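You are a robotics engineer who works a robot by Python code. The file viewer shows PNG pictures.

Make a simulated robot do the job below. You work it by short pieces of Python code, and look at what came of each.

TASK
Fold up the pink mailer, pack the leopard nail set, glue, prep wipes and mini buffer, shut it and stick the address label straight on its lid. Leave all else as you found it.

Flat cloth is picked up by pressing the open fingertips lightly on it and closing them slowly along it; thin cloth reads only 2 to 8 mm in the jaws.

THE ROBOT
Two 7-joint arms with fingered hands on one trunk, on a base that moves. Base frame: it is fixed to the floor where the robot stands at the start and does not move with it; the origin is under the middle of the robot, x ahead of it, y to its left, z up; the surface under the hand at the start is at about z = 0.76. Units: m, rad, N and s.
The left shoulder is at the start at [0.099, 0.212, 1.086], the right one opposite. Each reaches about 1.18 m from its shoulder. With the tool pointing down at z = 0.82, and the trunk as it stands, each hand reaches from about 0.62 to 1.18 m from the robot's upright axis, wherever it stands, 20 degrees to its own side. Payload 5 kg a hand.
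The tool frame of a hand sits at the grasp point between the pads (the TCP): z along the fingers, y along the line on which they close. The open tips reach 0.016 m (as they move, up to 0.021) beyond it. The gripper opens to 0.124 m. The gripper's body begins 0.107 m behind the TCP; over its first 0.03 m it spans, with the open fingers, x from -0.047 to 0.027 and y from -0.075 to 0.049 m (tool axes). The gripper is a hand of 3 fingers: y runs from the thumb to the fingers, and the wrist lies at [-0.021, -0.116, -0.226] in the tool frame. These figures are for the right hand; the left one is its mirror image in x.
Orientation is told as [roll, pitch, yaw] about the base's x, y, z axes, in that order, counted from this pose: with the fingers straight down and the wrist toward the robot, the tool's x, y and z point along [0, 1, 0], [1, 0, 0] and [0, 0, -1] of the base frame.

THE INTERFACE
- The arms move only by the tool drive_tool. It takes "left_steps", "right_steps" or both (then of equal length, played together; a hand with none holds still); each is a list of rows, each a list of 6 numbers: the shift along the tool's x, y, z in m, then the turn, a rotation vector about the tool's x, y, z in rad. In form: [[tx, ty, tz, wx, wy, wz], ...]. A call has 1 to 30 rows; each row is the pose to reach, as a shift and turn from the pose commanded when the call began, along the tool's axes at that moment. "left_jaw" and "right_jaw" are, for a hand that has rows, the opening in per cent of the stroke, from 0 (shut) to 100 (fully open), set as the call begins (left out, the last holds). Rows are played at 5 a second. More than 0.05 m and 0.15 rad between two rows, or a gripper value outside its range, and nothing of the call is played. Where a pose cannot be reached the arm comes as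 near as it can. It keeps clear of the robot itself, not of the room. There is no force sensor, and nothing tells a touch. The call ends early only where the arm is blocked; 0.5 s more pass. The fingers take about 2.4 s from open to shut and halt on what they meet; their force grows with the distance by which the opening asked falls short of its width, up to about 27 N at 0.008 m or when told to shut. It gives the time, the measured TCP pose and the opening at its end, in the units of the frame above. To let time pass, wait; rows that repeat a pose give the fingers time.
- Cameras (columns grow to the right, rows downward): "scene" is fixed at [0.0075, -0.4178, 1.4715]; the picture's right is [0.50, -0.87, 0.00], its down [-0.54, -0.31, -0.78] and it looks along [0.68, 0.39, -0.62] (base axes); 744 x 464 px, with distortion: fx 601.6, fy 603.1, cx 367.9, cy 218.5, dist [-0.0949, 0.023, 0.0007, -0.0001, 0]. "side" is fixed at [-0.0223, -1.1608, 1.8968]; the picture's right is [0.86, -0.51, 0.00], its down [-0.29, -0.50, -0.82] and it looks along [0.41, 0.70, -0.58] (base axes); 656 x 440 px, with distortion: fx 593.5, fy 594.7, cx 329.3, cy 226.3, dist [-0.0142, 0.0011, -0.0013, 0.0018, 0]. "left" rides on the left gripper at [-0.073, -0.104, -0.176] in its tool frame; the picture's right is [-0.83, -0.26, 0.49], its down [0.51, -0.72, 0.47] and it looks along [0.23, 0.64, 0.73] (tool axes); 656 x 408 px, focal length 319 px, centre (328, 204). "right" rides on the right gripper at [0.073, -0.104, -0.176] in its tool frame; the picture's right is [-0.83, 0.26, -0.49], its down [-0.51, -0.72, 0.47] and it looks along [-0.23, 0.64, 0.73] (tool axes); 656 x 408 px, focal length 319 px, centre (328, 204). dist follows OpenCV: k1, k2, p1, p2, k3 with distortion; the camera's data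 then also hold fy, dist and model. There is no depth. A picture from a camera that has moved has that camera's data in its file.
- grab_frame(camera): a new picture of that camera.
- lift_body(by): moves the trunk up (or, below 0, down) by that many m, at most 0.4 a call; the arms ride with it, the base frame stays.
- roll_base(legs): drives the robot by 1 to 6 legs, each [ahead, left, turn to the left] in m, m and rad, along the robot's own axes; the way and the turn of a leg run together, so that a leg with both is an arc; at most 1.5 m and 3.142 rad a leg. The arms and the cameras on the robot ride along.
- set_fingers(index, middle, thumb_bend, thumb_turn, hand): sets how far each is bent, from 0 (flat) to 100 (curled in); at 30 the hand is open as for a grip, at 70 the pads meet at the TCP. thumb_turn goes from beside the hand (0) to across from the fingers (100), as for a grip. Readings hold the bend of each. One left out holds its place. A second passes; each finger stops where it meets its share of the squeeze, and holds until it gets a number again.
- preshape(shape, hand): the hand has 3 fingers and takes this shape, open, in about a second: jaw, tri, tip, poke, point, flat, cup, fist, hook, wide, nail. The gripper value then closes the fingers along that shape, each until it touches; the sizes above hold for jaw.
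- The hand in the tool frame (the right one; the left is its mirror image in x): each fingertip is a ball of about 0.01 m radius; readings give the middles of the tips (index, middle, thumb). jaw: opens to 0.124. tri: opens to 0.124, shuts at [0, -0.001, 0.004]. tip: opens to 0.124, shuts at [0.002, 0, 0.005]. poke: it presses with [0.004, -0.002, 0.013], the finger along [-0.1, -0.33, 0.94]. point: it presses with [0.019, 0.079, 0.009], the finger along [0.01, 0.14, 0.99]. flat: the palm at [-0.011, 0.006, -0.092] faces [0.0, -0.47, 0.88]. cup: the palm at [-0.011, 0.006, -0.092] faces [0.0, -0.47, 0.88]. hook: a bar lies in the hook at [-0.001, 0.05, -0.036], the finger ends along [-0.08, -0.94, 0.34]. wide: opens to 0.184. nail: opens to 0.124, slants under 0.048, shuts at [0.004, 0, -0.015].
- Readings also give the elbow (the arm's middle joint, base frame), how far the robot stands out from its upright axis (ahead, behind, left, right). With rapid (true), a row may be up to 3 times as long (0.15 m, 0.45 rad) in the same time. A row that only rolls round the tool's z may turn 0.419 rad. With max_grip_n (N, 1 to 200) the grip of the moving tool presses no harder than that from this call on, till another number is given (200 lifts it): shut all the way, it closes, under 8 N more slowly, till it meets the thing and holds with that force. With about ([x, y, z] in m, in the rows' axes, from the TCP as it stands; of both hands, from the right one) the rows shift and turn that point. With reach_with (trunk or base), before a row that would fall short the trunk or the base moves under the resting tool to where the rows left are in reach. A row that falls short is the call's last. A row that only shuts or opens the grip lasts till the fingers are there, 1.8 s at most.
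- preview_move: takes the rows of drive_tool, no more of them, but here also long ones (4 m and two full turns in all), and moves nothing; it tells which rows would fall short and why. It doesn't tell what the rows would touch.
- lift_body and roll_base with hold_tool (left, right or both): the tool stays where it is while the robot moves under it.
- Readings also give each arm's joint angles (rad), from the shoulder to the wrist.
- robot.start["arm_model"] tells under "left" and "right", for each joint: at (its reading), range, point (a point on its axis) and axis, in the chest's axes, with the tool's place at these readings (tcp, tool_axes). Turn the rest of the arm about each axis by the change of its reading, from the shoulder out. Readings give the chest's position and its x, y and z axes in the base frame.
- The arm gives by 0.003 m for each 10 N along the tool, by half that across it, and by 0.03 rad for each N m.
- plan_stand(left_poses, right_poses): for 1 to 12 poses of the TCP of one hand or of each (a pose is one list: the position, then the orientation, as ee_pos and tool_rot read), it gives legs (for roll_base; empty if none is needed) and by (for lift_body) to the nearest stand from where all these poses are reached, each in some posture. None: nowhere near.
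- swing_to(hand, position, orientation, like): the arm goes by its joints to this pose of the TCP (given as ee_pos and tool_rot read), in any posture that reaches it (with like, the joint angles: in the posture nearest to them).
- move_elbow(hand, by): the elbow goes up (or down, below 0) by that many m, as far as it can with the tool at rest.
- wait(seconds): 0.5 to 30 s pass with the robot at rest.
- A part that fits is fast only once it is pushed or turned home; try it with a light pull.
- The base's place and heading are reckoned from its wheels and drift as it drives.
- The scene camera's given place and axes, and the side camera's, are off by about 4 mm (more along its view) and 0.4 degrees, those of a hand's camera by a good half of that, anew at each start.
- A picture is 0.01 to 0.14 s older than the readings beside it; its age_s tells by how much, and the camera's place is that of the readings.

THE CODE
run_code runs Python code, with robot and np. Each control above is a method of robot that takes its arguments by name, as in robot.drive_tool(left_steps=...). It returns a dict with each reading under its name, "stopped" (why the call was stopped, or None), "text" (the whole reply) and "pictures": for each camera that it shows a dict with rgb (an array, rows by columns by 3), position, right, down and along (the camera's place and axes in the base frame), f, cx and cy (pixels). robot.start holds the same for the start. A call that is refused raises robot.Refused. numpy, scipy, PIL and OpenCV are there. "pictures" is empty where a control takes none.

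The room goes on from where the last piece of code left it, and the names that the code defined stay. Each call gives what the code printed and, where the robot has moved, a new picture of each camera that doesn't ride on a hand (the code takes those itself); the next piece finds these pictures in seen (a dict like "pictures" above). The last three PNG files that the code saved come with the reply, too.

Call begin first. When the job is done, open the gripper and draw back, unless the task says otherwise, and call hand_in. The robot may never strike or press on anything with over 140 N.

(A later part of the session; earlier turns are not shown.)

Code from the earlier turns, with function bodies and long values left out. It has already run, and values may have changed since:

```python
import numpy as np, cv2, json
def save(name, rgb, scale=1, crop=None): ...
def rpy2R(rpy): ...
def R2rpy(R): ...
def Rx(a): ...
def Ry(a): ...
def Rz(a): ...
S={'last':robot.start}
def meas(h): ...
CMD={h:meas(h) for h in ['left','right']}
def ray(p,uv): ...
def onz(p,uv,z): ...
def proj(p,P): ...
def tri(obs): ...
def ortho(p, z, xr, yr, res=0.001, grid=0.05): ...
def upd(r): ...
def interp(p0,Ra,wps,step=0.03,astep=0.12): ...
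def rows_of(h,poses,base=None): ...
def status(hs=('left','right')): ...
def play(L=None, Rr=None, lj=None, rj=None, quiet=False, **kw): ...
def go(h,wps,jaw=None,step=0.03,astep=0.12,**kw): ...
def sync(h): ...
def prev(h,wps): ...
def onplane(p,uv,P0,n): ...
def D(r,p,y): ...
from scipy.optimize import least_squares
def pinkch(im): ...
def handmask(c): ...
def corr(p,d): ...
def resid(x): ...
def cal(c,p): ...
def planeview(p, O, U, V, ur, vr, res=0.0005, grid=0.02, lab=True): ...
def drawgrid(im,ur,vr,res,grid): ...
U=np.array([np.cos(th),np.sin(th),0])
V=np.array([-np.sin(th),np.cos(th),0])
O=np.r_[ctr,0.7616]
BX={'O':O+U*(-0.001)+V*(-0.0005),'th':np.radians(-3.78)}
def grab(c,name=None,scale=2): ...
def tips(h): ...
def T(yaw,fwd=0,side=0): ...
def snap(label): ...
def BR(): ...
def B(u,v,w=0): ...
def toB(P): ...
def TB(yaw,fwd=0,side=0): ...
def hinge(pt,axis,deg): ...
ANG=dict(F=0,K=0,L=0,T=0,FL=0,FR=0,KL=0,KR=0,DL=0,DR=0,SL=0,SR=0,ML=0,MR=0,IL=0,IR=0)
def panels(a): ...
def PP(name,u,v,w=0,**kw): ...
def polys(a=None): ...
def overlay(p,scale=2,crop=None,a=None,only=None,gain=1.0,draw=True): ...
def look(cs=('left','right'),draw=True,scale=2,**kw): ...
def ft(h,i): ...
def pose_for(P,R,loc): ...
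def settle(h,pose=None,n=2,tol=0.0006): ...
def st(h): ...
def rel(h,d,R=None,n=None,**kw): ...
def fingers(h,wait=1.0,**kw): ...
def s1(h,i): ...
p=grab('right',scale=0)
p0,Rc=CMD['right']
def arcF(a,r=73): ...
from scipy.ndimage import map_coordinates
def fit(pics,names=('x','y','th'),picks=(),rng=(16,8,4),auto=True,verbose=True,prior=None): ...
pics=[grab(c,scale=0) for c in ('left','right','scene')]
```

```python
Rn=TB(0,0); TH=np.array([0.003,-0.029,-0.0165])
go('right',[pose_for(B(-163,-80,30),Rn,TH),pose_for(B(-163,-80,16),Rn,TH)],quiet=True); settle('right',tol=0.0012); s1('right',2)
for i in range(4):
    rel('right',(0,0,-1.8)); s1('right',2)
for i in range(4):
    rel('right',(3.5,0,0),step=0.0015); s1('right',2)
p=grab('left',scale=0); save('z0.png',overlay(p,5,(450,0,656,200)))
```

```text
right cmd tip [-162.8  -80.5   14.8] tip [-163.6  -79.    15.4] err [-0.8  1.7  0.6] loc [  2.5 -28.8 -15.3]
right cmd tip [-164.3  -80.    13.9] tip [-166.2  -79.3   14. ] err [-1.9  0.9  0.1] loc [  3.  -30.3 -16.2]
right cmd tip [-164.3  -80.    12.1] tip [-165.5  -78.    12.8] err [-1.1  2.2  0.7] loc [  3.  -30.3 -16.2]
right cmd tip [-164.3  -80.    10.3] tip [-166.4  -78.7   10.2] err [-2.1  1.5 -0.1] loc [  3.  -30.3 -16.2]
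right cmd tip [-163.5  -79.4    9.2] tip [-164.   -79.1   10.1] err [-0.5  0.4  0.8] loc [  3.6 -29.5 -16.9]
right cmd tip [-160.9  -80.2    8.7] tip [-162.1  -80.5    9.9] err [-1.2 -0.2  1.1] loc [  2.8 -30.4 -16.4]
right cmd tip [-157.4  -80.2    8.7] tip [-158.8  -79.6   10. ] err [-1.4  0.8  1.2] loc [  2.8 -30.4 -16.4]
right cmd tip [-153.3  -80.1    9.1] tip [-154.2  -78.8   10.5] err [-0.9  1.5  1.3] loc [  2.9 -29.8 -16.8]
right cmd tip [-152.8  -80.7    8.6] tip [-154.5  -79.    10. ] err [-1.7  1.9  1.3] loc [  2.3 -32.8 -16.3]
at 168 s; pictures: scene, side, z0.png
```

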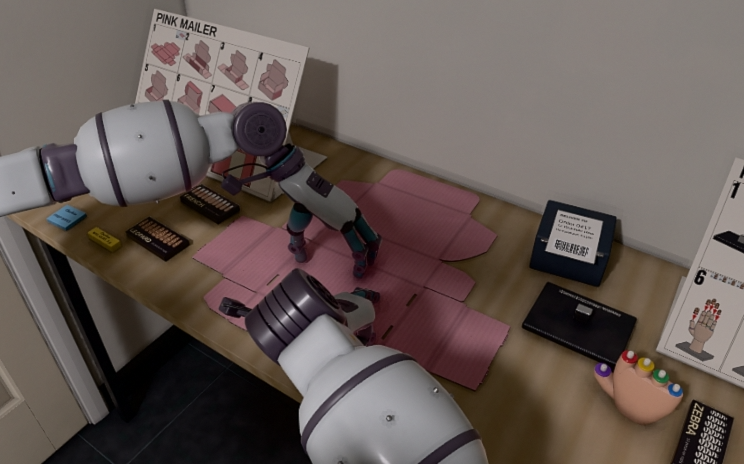

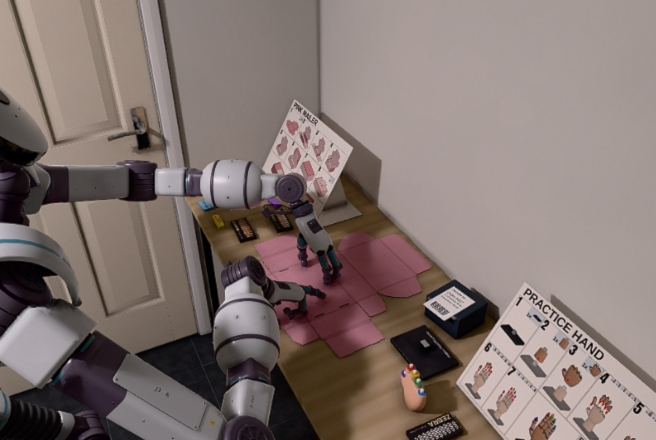

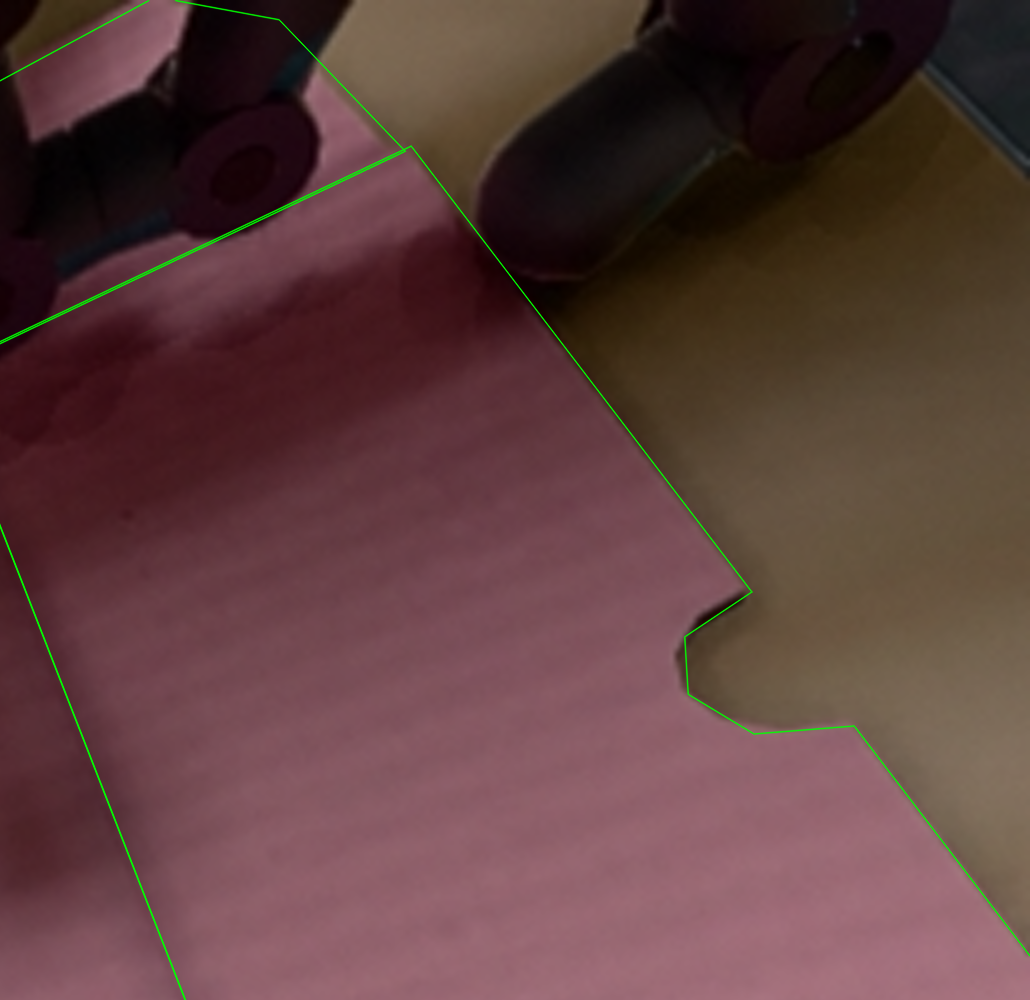

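```python
rel('right',(3,0,0),step=0.001); s1('right',2)
p=grab('left',scale=0); z0=overlay(p,4,(480,0,656,150))
p0,Rc=CMD['right']
play(Rr=[(p0+arcF(a),Rc) for a in (1,2,3,4,5,6)],quiet=True); s1('right',2)
p=grab('left',scale=0); z1=overlay(p,4,(480,0,656,150))
save('z0.png',np.hstack([z0,z1]))
```

```text
right cmd tip [-151.2  -80.4    9. ] tip [-152.9  -78.1   10. ] err [-1.7  2.5  0.9] loc [  2.6 -34.2 -16.7]
right cmd tip [-148.6  -80.7   16. ] tip [-147.8  -80.3   14.7] err [ 0.8  0.6 -1.3] loc [  2.3 -32.  -16.1]
at 170 s; pictures: scene, side, z0.png
```

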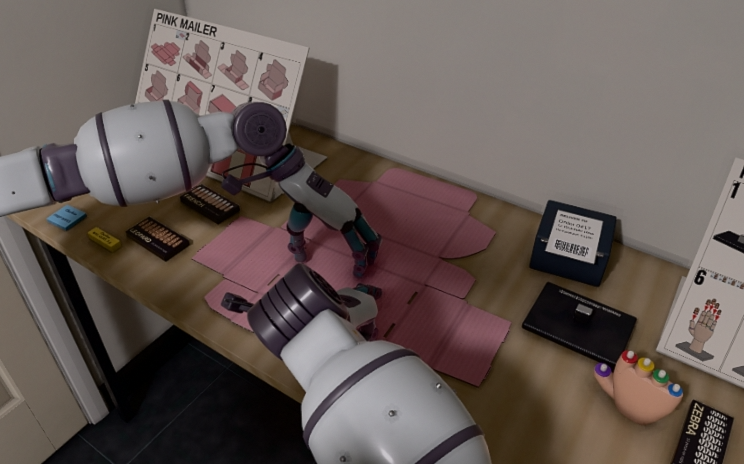

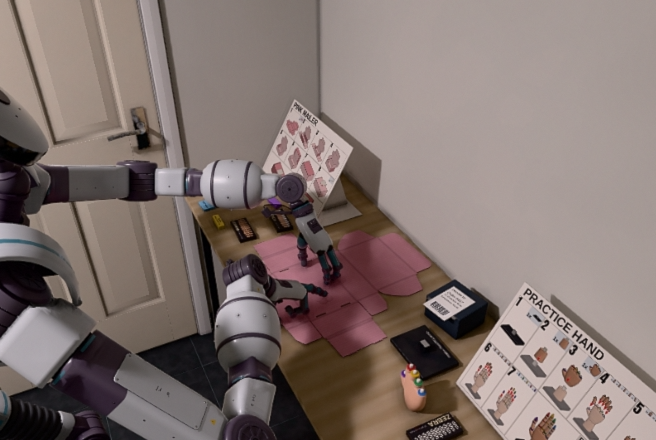

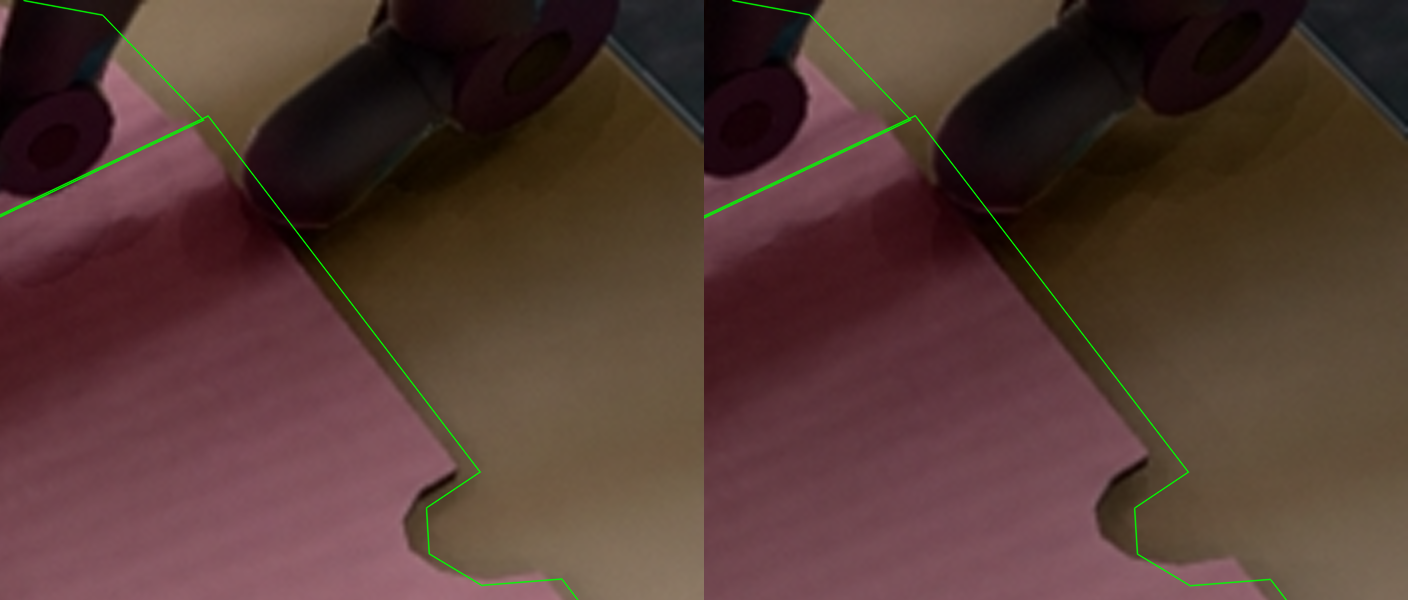

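```python
play(Rr=[(p0+arcF(a)+BR()@np.array([0.0001*(a-6),0,0]),Rc) for a in (8,10,12,14,16,18,20)],quiet=True); s1('right',2)
ANG['F']=18
pics=[grab(c,scale=0) for c in ('left','right','scene')]
fit(pics,('x','y','th','F'))
look(('left','right'))
```

```text
right cmd tip [-142.1  -79.6   33.4] tip [-144.   -77.4   32.8] err [-1.9  2.3 -0.6] loc [  3.4 -30.9 -16.1]
fit {'x': 593.1, 'y': -27.7, 'th': 0.5, 'F': 1.8} n {'F': 38, 'FR': 9, 'KR': 19, 'SR': 2, 'IR': 49, 'K': 1, 'L': 5, 'T': 39, 'DR': 43, 'FL': 13, 'KL': 2, 'DL': 11, 'SL': 2, 'ML': 1, 'IL': 33} med 0.64 picks []
at 172 s; pictures: scene, side, v_left.png, v_right.png
```

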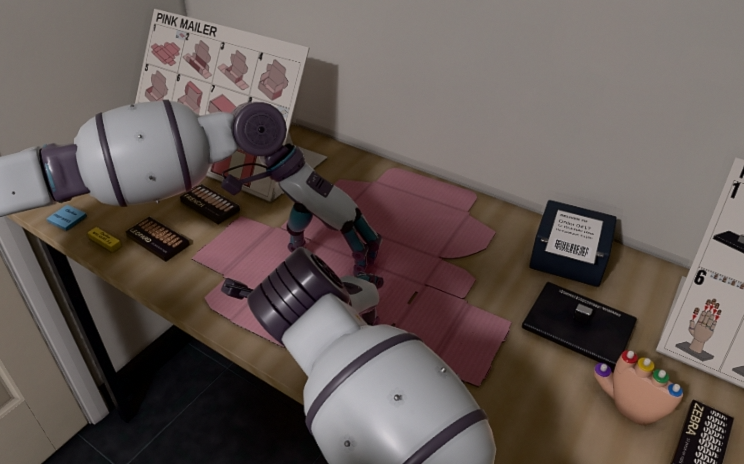

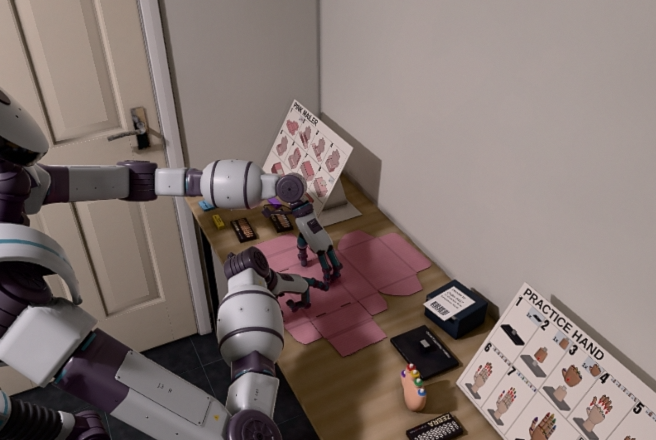

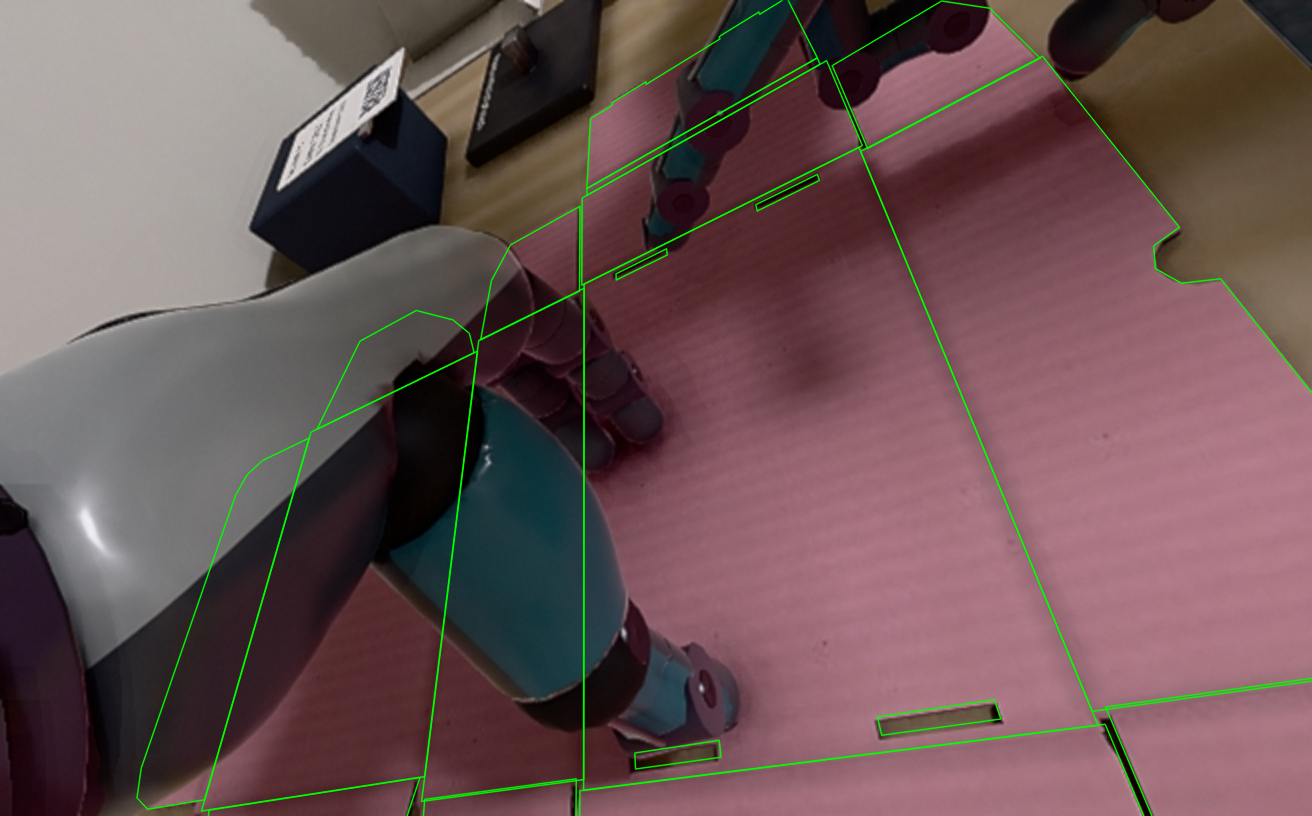

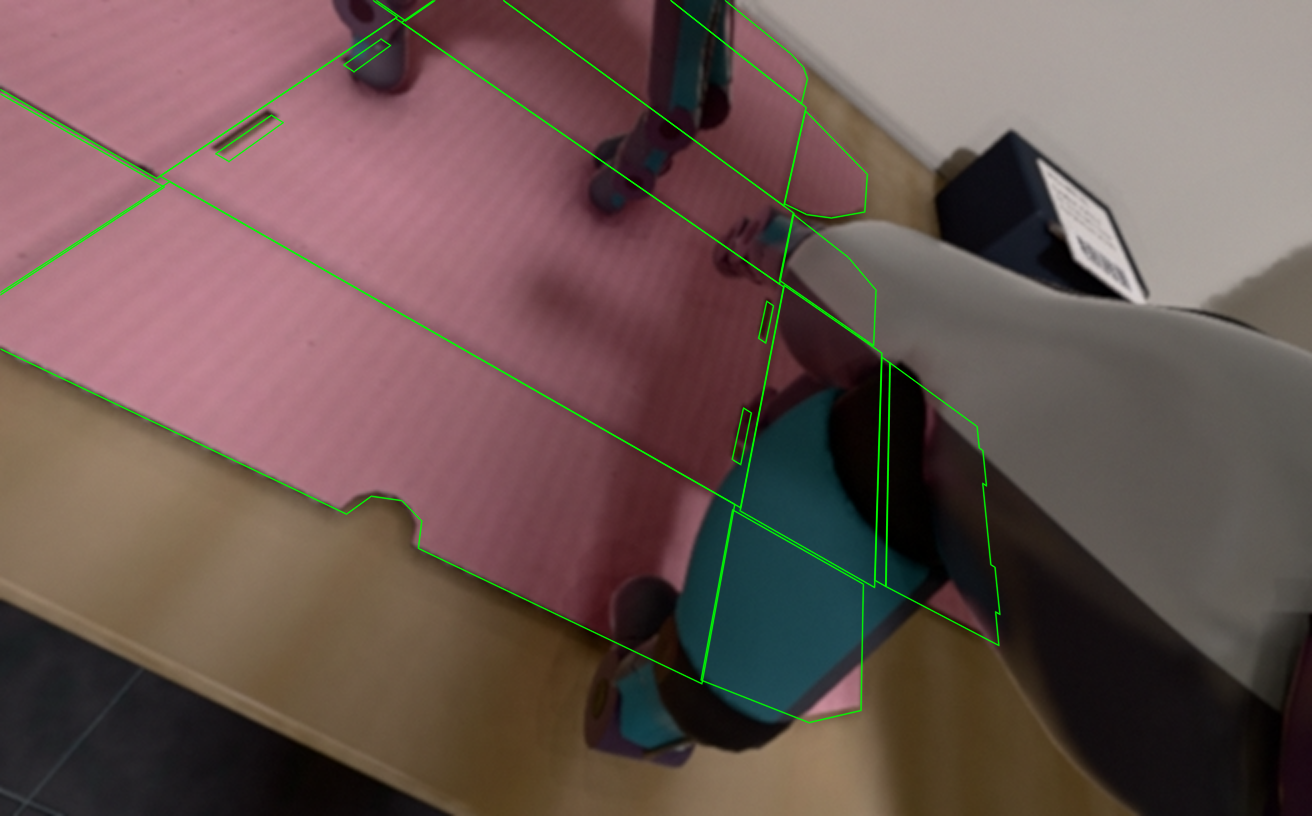

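```python
ANG['F']=0
rel('right',(-10,-60,70)); rel('left',(0,0,50))
TAB={'O':O+U*(-0.001)+V*(-0.0005),'th':np.radians(-3.78)}   # table-aligned frame: front edge at u=-186
TAB['O'][2]=0.7608
def W(u,v,w=0): return TAB['O']+Rz(-3.78)@np.array([u,v,w])/1000
def toW(P): return (np.array(P)-TAB['O'])@Rz(-3.78)*1000
for pt,R in [(W(-215,-100,-15),T(-4,25)),(W(-215,-100,-15),T(15,25)),(W(-170,-220,-15),T(10,25))]:
    print(prev('right',pose_for(pt,R,TH)))
print(prev('left',pose_for(W(-170,160,-15),T(-15,25),TH*[-1,1,1])))
fingers('left',1.5,index=18,middle=18,thumb_bend=15)
```

```text
every row is in reach
right fingertips at the last pose, as now bent (base frame): [[0.49, -0.106, 0.821], [0.366, -0.127, 0.792], [0.362, -0.111, 0.745]]
every row is in reach
right fingertips at the last pose, as now bent (base frame): [[0.482, -0.065, 0.821], [0.371, -0.125, 0.792], [0.362, -0.111, 0.745]]
every row is in reach
right fingertips at the last pose, as now bent (base frame): [[0.523, -0.198, 0.82], [0.408, -0.248, 0.792], [0.399, -0.233, 0.745]]
every row is in reach
left fingertips at the last pose, as now bent (base frame): [[0.504, 0.118, 0.758], [0.511, 0.142, 0.759], [0.413, 0.152, 0.713]]
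left bend [19.0, 18.0, 20.0, 100.0] loc [[-11.4, 88.5, -4.5], [16.6, 97.3, -1.1], [5.3, -85.2, -3.5]]
at 177 s; pictures: scene, side
```

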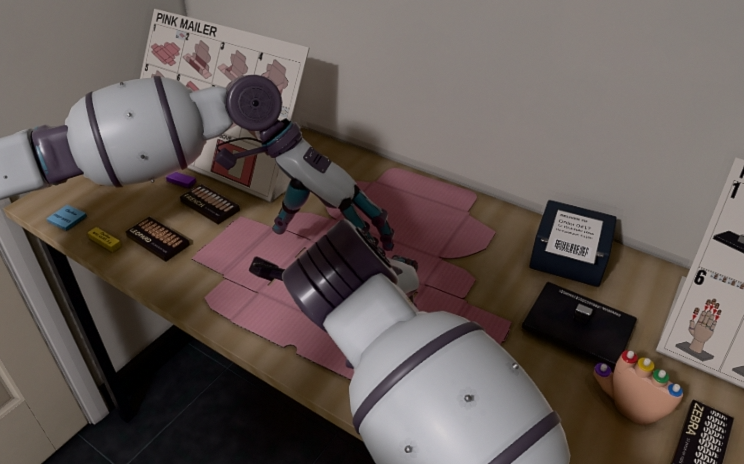

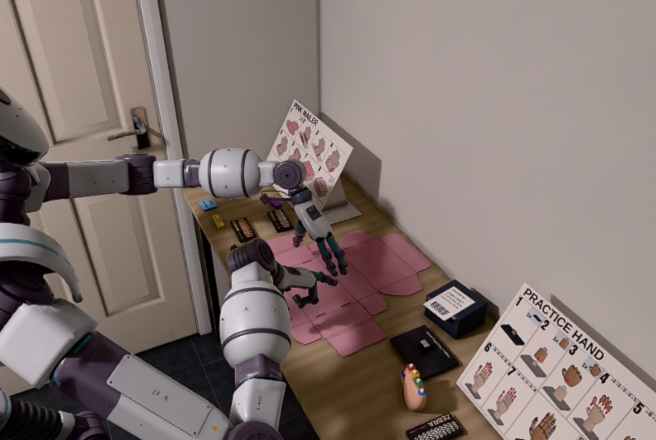

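```python
go('right',pose_for(W(-230,-190,110),T(5,20),TH))
go('left',(B(30,55,25),TB(-75,0)),quiet=True); settle('left',tol=0.0015); st('left')
go('left',(B(30,55,10),TB(-75,0)),quiet=True); st('left')
for i in range(4):
    rel('left',(0,0,-1.6)); st('left')
```

```text
right pos [ 0.3759 -0.2004  0.8657] rpy [  0.2 -20.1   5. ] err mm [1.8 0.2 0.5] ang [ 0.2 -0.1  0. ] gap 0.1343 q [1.028, 0.977, -1.063, 2.478, 0.002, -1.368, 1.253]
left tcpB [30.5 56.6 24.4] err [ 0.5  1.6 -0.6] ang [ 0.3 -0.   0.1] tipsB [[42.6, -31.8, 28.4], [71.9, -33.0, 25.0], [13.4, 140.3, 28.3]] loc [[-11.4, 88.5, -4.5], [16.6, 97.3, -1.1], [5.3, -85.2, -3.5]]
left tcpB [31.1 54.2 10.6] err [ 1.1 -0.8  0.6] ang [ 0.1 -0.1  0.3] tipsB [[43.4, -34.2, 14.9], [72.7, -35.3, 11.5], [13.7, 137.8, 14.3]] loc [[-11.4, 88.5, -4.5], [16.6, 97.3, -1.1], [5.3, -85.2, -3.5]]
left tcpB [31.7 54.3  9.3] err [ 1.7 -0.7  0.9] ang [ 0.2 -0.2  0.3] tipsB [[44.0, -34.1, 13.6], [71.9, -36.4, 11.0], [14.3, 137.9, 13.0]] loc [[-11.4, 88.5, -4.5], [14.9, 98.1, -1.8], [5.3, -85.2, -3.5]]
left tcpB [31.7 52.6  9.4] err [ 1.7 -2.4  2.6] ang [-0.2 -0.4  0.1] tipsB [[43.6, -35.8, 14.3], [71.9, -36.8, 10.0], [14.6, 136.3, 12.5]] loc [[-11.4, 88.5, -4.5], [15.6, 96.8, 0.0], [5.3, -85.2, -3.5]]
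left tcpB [32.6 54.1  9. ] err [ 2.6 -0.9  3.8] ang [-0.1 -0.4  0.3] tipsB [[44.9, -34.2, 13.8], [73.6, -36.7, 12.0], [18.4, 136.9, 11.7]] loc [[-11.4, 88.5, -4.5], [15.7, 98.4, -2.5], [8.2, -83.6, -3.0]]
left tcpB [31.3 54.   9.7] err [ 1.3 -1.   6.1] ang [-0.1 -0.4  0.1] tipsB [[43.3, -34.4, 14.5], [71.7, -36.8, 11.0], [21.5, 134.3, 13.3]] loc [[-11.4, 88.5, -4.5], [15.4, 98.2, -0.8], [11.5, -80.0, -3.8]]
at 183 s; pictures: scene, side
```

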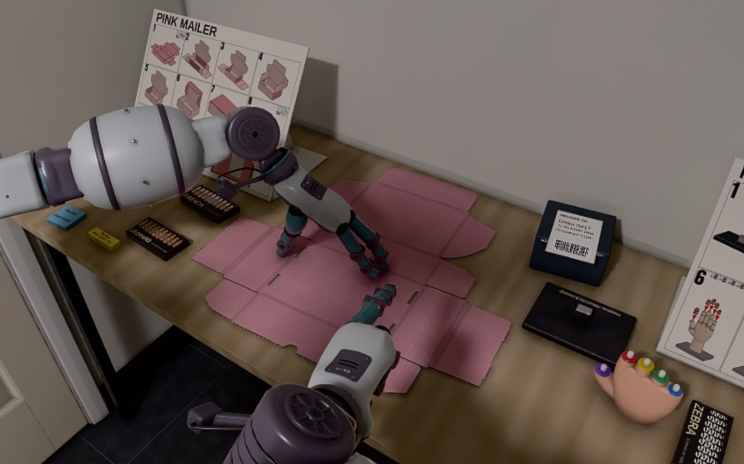

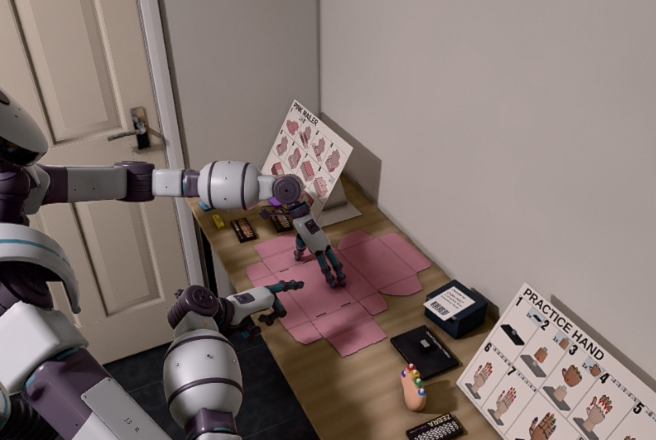

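```python
def drag(h,Onew,thnew,step=0.008):
    p,R=CMD[h]; dR=Rz(thnew-np.degrees(BX['th']))
    On=np.array(Onew,float); On[2]=BX['O'][2]
    ok=go(h,(On+dR@(p-BX['O']),dR@R),step=step,astep=0.03,quiet=True)
    BX['O']=On; BX['th']=np.radians(thnew); return ok
rel('left',(0,0,2))
drag('left',W(-77,-25),-3.8); st('left')
pics=[grab(c,scale=0) for c in ('left','right','scene')]
fit(pics,rng=(25,12,6,3)); print(toW(BX['O']))
look(('scene',))
```

```text
left tcpB [32.8 54.   7.7] err [ 2.8 -1.   2.1] ang [-0.9 -0.6  0.3] tipsB [[46.9, -37.8, 16.4], [81.8, -34.8, 8.8], [33.3, 140.5, 12.4]] loc [[-10.6, 92.4, -7.1], [23.8, 98.6, 0.8], [23.4, -83.2, -6.0]]
fit {'x': 565.7, 'y': -28.5, 'th': -14.1} n {'F': 9, 'IR': 16, 'T': 6, 'KL': 5, 'IL': 9, 'KR': 4, 'FL': 1, 'DR': 1} med 1.31 picks []
[-17.1913  -3.609    0.    ]
at 187 s; pictures: scene, side, v_scene.png
```

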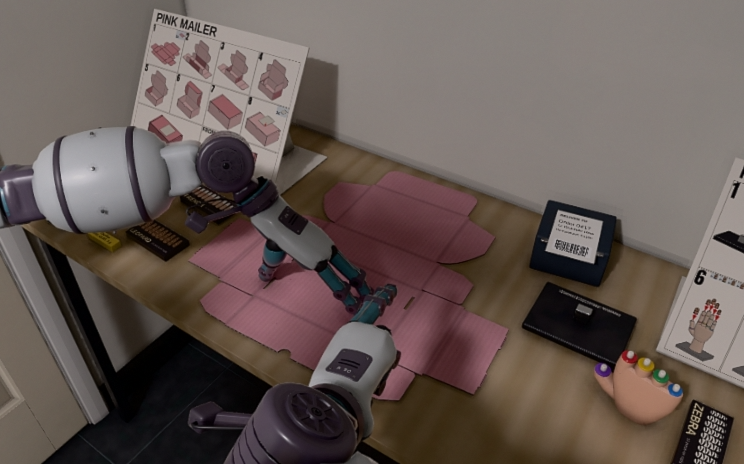

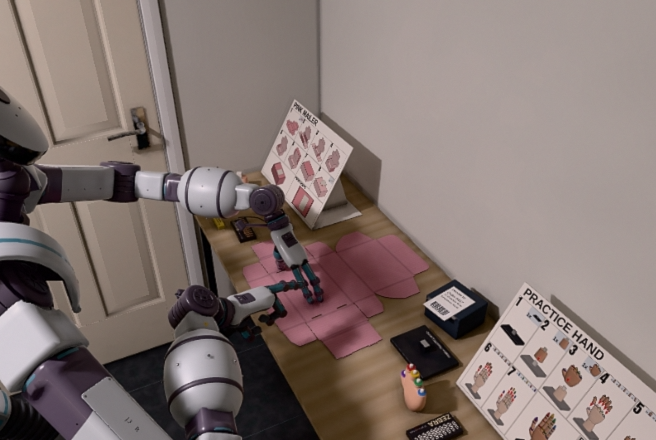

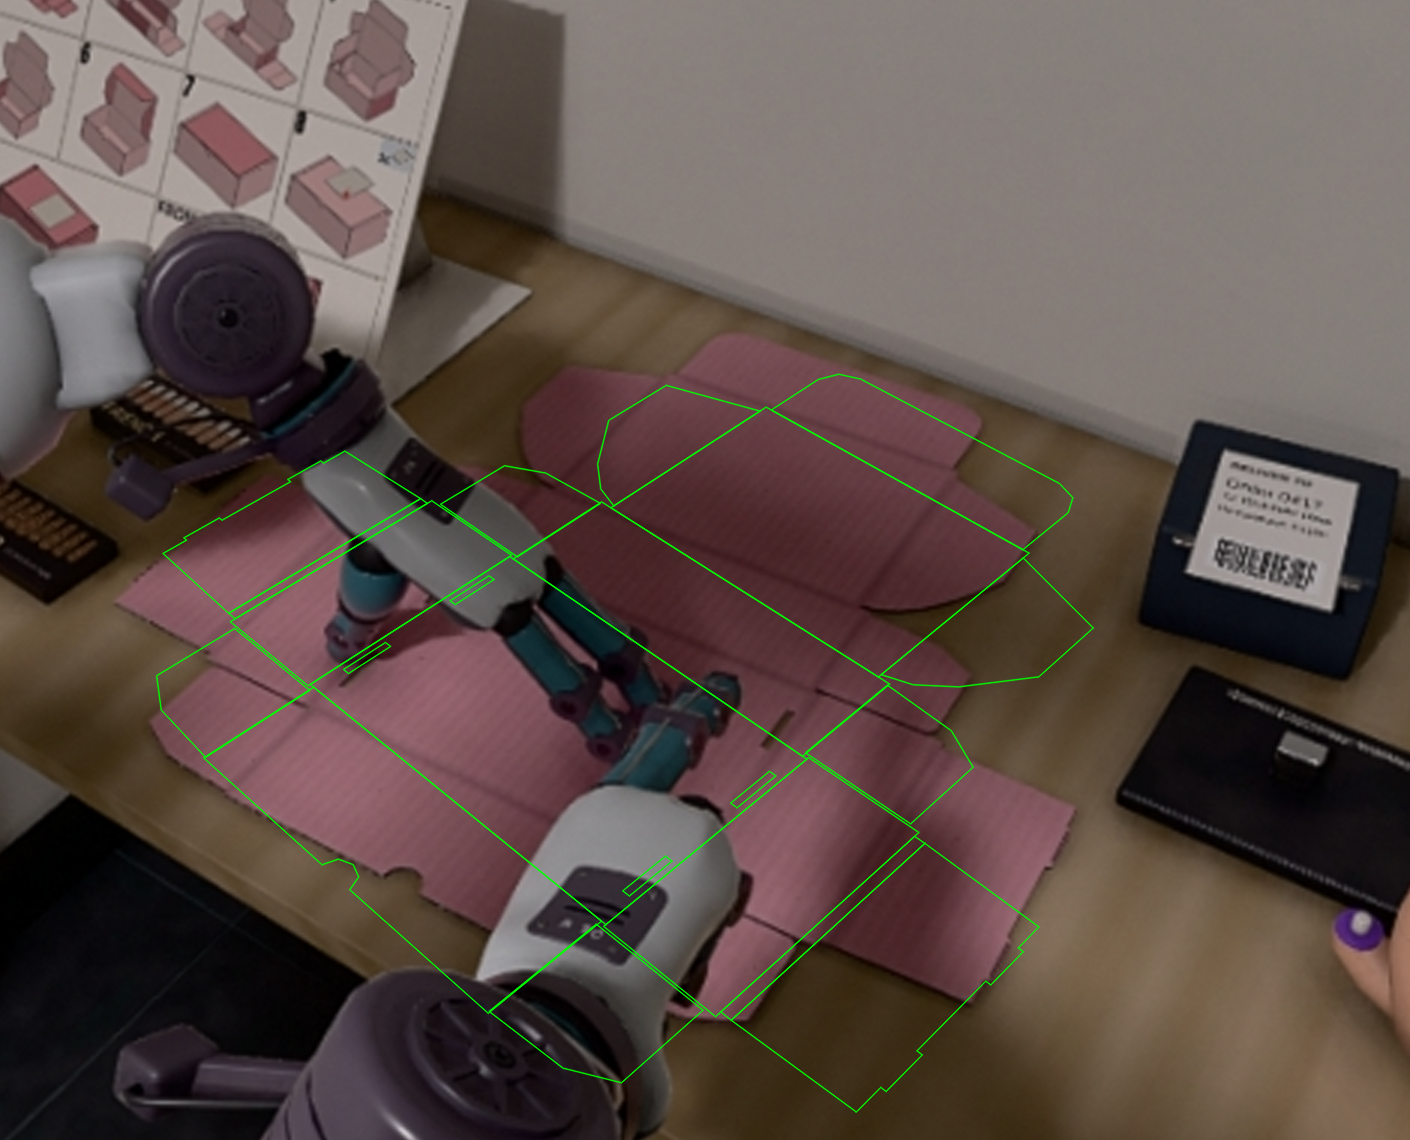

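```python
BX['O']=np.array([0.586,-0.022,0.7608]); BX['th']=np.radians(0.0)
rel('left',(0,0,60)); go('left',(W(-20,170,160),T(-45,0)))
upd(robot.preshape(shape='point',hand='right'))
go('right',(W(-120,-200,150),T(10,10)))
r=upd(robot.roll_base(legs=[[-0.09,0,0]])); print(r['stopped'],r['robot x, y, heading'],r['stands out']); sync('left'); sync('right')
go('left',(W(-40,170,170),T(-30,0))); go('right',(W(-60,-260,170),T(20,0)))
upd(robot.wait(seconds=0.5))
pics=[grab(c,scale=0) for c in ('left','right','scene','side')]
for p in pics: fit([p],rng=(25,12,6,3))
print(S['last']['right_fingertips'])
```

```text
left pos [0.576  0.1433 0.9213] rpy [  0.1   0.1 -44.6] err mm [ 1.6 -1.6  0.5] ang [0.2 0.  0.4] gap 0.1643 q [1.506, 0.906, -1.011, 1.761, 1.3, -1.096, -0.058]
right pos [ 0.4486 -0.2178  0.9125] rpy [  0.  -10.1  10.1] err mm [-1.6 -0.1  1.7] ang [ 0.  -0.1  0.1] gap 0.1189 q [1.253, 0.979, -0.976, 2.318, 0.501, -1.316, 1.023]
None [-0.281, -0.0654, 0.007] [0.867, 0.26, 0.664, 0.68]
left pos [0.5536 0.1466 0.9302] rpy [  0.1   0.2 -29.9] err mm [-0.8  0.4 -0.6] ang [0.1 0.1 0.1] gap 0.1643 q [1.553, 0.81, -1.011, 1.634, 1.129, -1.133, 0.18]
right pos [ 0.503  -0.2814  0.9309] rpy [ 0.2  0.2 19.8] err mm [-3.1  0.1  0.1] ang [ 0.1  0.3 -0.2] gap 0.1189 q [1.47, 0.894, -0.958, 1.834, 0.976, -1.208, 0.482]
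fit {'x': 580.3, 'y': -25.2, 'th': -0.9} n {'F': 17, 'L': 2, 'T': 24, 'FL': 14, 'KL': 13, 'DL': 19, 'SL': 1, 'IL': 15, 'FR': 2, 'KR': 14, 'DR': 24, 'SR': 2, 'IR': 31} med 0.73 picks []
fit {'x': 579.7, 'y': -26.6, 'th': -0.7} n {'F': 11, 'K': 1, 'L': 2, 'T': 34, 'KL': 10, 'DL': 19, 'SL': 1, 'FR': 14, 'KR': 13, 'DR': 16, 'SR': 2, 'IR': 23} med 0.82 picks []
fit {'x': 580.3, 'y': -25.9, 'th': -0.8} n {'F': 24, 'K': 1, 'L': 3, 'T': 29, 'FL': 14, 'KL': 14, 'DL': 23, 'SL': 2, 'ML': 1, 'IL': 33, 'FR': 14, 'KR': 5, 'DR': 1, 'SR': 2, 'IR': 32} med 0.39 picks []
fit {'x': 580.0, 'y': -25.5, 'th': -1.0} n {'F': 6, 'K': 1, 'L': 3, 'T': 36, 'FL': 14, 'KL': 5, 'DL': 23, 'IL': 28, 'KR': 12, 'DR': 22, 'SR': 1, 'IR': 32} med 0.42 picks []
[[0.0196, 0.0784, -0.0002], [-0.0139, -0.0093, -0.0696], [0.0231, 0.0367, -0.0316]]
at 198 s; pictures: scene, side
```

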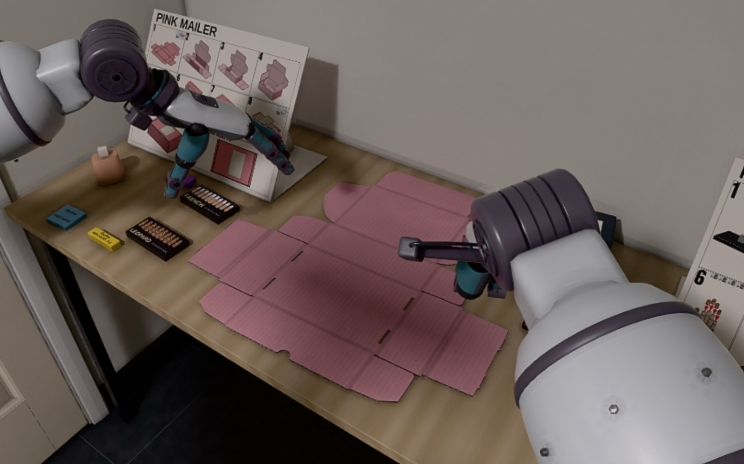

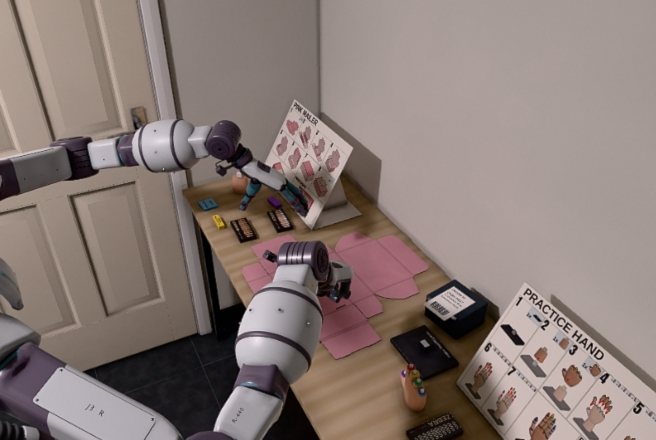

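```python
fit(pics,verbose=False)
Rd=T(0,10); IX=ft('right',0)
go('right',[pose_for(B(-30,-15,60),Rd,IX),pose_for(B(-30,-15,20),Rd,IX)],quiet=True); settle('right',tol=0.0012); s1('right',0)
rel('right',(0,0,-7)); s1('right',0)
for i in range(4):
    rel('right',(0,0,-1.8)); s1('right',0)
rel('right',(-40,-8,0),step=0.005); s1('right',0)
BX['O']+=np.array([-0.02,-0.004,0])
pics=[grab(c,scale=0) for c in ('left','scene')]
fit(pics,rng=(35,20,12,6,3)); print(toW(BX['O']))
look(('left',))
```

```text
right cmd tip [-30. -15.  20.] tip [-30.4 -14.5  20.4] err [-0.4  0.4  0.4] loc [19.6 78.4 -0.2]
right cmd tip [-30. -15.  13.] tip [-31.4 -14.3  13.6] err [-1.4  0.6  0.7] loc [19.6 78.4 -0.2]
right cmd tip [-30.  -15.   11.2] tip [-30.  -15.1  11.5] err [ 0.  -0.1  0.3] loc [19.6 78.4 -0.2]
right cmd tip [-30.8 -15.9  10.6] tip [-31.  -16.5  10.2] err [-0.2 -0.7 -0.6] loc [18.7 77.8 -1.5]
right cmd tip [-29.1 -15.7   8.5] tip [-30.5 -16.1   9.5] err [-1.3 -0.6  0.5] loc [18.9 79.4 -0.9]
right cmd tip [-29.2 -15.4   5.5] tip [-30.5 -15.7   8.2] err [-1.1 -0.5  2. ] loc [19.2 79.1  0.2]
right cmd tip [-70.8 -24.4   6.1] tip [-68.8 -24.9   9.3] err [ 2.3 -0.6  1.9] loc [18.2 77.6 -0.6]
fit {'x': 557.2, 'y': -32.2, 'th': -1.0} n {'F': 18, 'L': 4, 'T': 56, 'FL': 19, 'KL': 28, 'DL': 42, 'SL': 4, 'IL': 52, 'KR': 27, 'DR': 45, 'SR': 4, 'IR': 53, 'K': 1, 'FR': 13} med 0.82 picks []
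[-25.4686  -7.8103   0.    ]
at 207 s; pictures: scene, side, v_left.png
```

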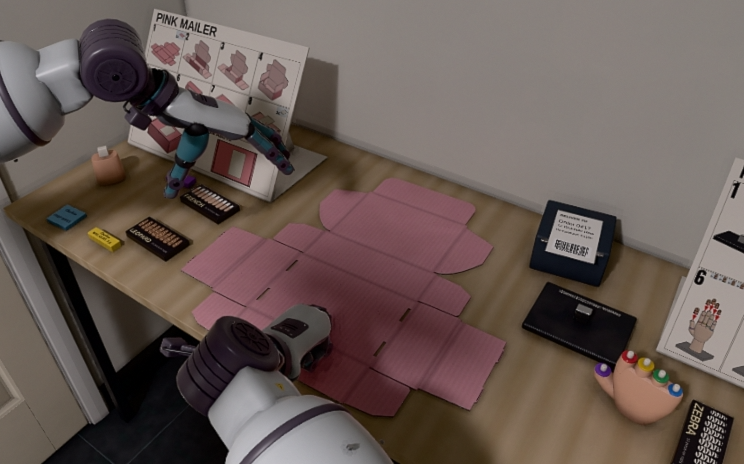

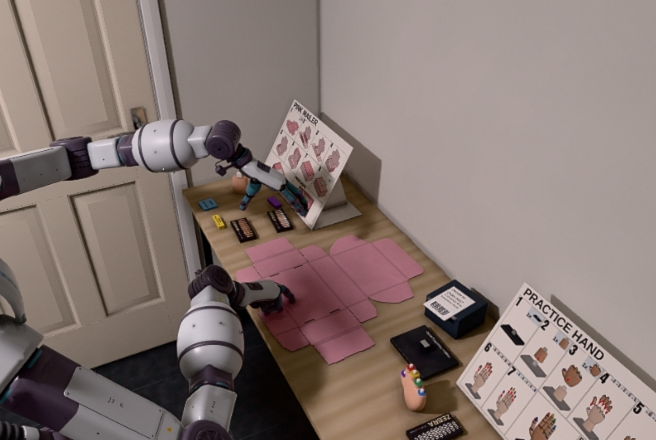

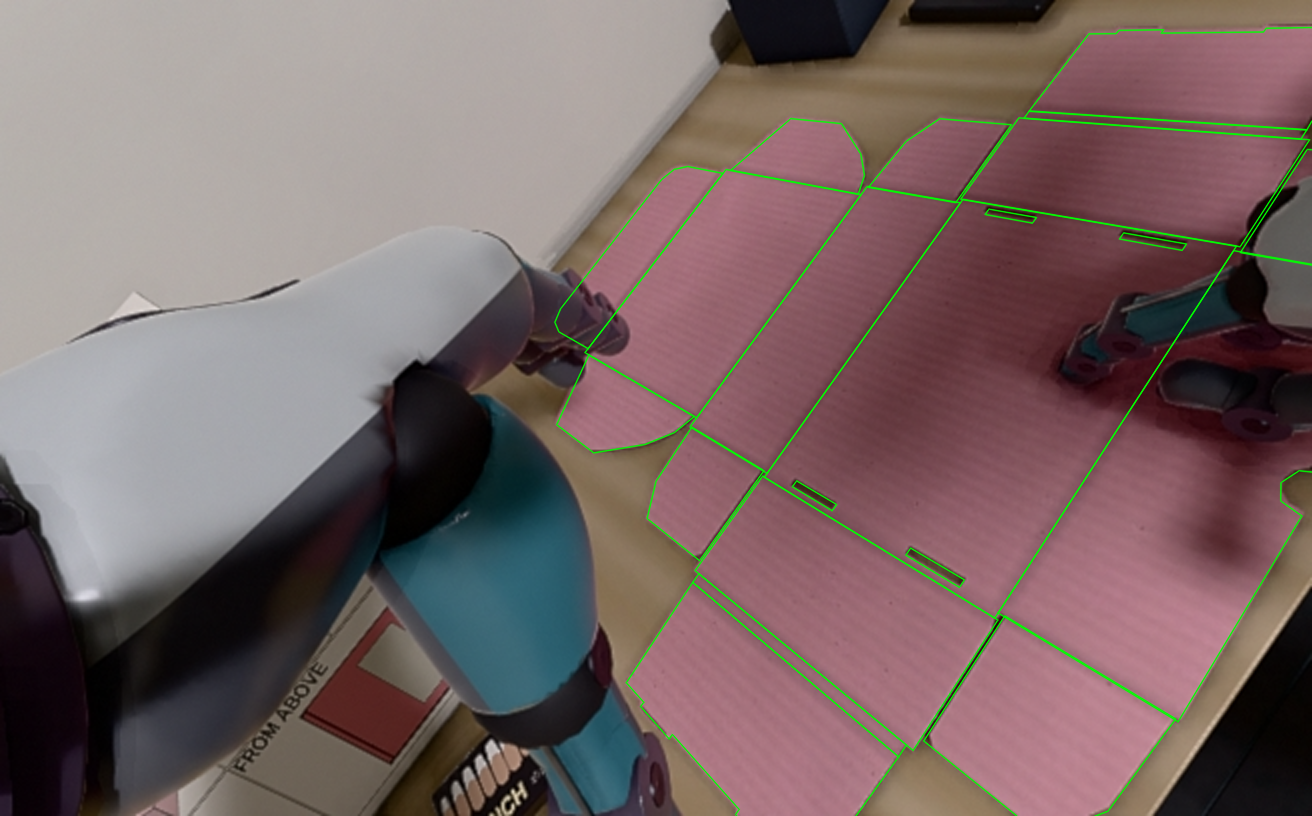

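```python
rel('right',(0,0,20))
go('right',[pose_for(B(40,0,25),Rd,IX),pose_for(B(40,0,14),Rd,IX)],quiet=True); s1('right',0)
rel('right',(0,0,-10),step=0.003); s1('right',0)
for k in range(2):
    rel('right',(-40,-8,0),step=0.004); s1('right',0)
    BX['O']+=np.array([-0.03,-0.006,0])
    pics=[grab(c,scale=0) for c in ('left','scene')]
    fit(pics,rng=(25,12,6,3)); print(toW(BX['O']))
```

```text
right cmd tip [40.4 -1.2 14.4] tip [39.  -1.5 11.5] err [-1.4 -0.5 -2.6] loc [18.4 78.8 -0.5]
right cmd tip [40.4 -0.1  5.4] tip [38.4  0.8  9.9] err [-1.7  0.8  3.4] loc [19.5 79.  -1.5]
right cmd tip [-1.1 -8.5  3.7] tip [-0.4 -9.6  9. ] err [ 1.  -1.2  3.7] loc [19.1 77.3 -0.1]
fit {'x': 542.0, 'y': -35.2, 'th': -0.8} n {'K': 2, 'L': 5, 'T': 61, 'FL': 9, 'KL': 27, 'DL': 45, 'SL': 3, 'IL': 50, 'KR': 27, 'DR': 45, 'SR': 4, 'IR': 51, 'FR': 4} med 0.74 picks []
[-40.4281 -11.8053   0.    ]
right cmd tip [-25.2 -13.6   3.5] tip [-25.6 -13.8  10.4] err [-0.1 -0.4  5.3] loc [18.8 78.   0.2]
fit {'x': 522.2, 'y': -38.0, 'th': -0.6} n {'K': 2, 'L': 5, 'T': 61, 'FL': 7, 'KL': 28, 'DL': 46, 'SL': 4, 'IL': 47, 'KR': 27, 'DR': 46, 'SR': 4, 'IR': 49, 'ML': 1, 'FR': 7} med 0.74 picks []
[-59.9843 -15.9507   0.    ]
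at 215 s; pictures: scene, side
```

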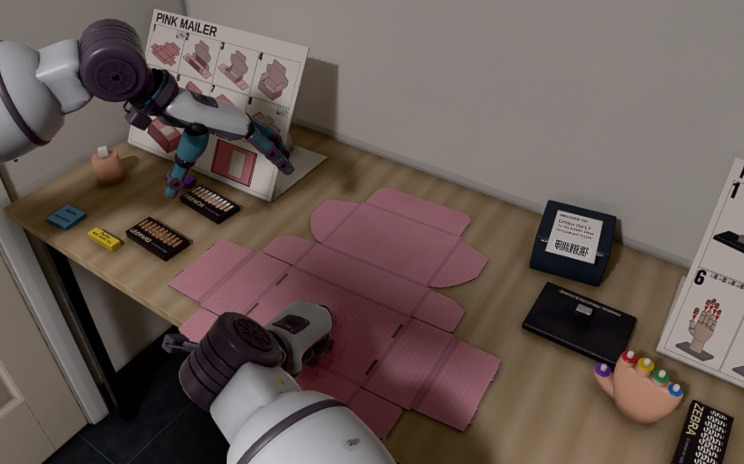

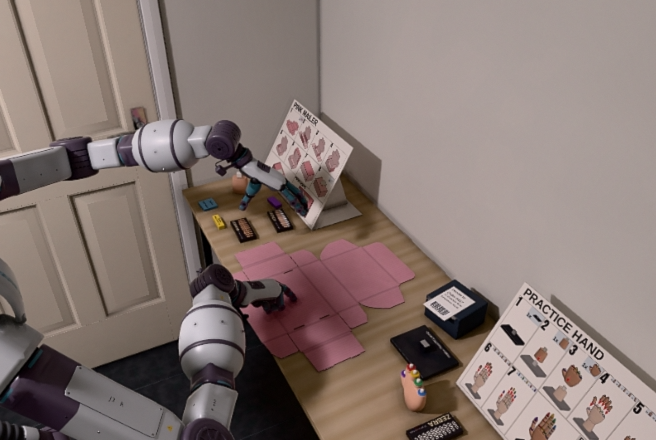

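```python
rel('right',(0,0,20))
go('right',[pose_for(B(50,15,25),Rd,IX),pose_for(B(50,15,14),Rd,IX)],quiet=True); s1('right',0)
rel('right',(0,0,-7),step=0.003); s1('right',0)
rel('right',(-50,-12,0),step=0.008); s1('right',0)
BX['O']+=np.array([-0.025,-0.006,0])
rel('right',(0,0,40))
pics=[grab(c,scale=0) for c in ('left','scene')]
fit(pics,rng=(25,12,6,3)); print(toW(BX['O']))
look(('left',))
```

```text
right cmd tip [48.6 14.1 14. ] tip [46.3 15.3 15.1] err [-2.3  1.1  1.3] loc [18.7 77.  -0.4]
right cmd tip [50.2 14.4  7.3] tip [49.8 14.1 10.6] err [-0.4 -0.4  2.8] loc [19.  78.7 -0.5]
right cmd tip [0.2 2.4 7.3] tip [1.5 3.2 9.3] err [1.3 0.8 1.2] loc [19.  78.7 -0.5]
fit {'x': 490.4, 'y': -45.6, 'th': 0.4} n {'K': 2, 'L': 5, 'T': 63, 'KL': 27, 'DL': 46, 'SL': 3, 'IL': 35, 'KR': 27, 'DR': 45, 'SR': 4, 'IR': 40, 'FR': 1} med 0.67 picks []
[-91.189  -25.6162   0.    ]
at 221 s; pictures: scene, side, v_left.png
```

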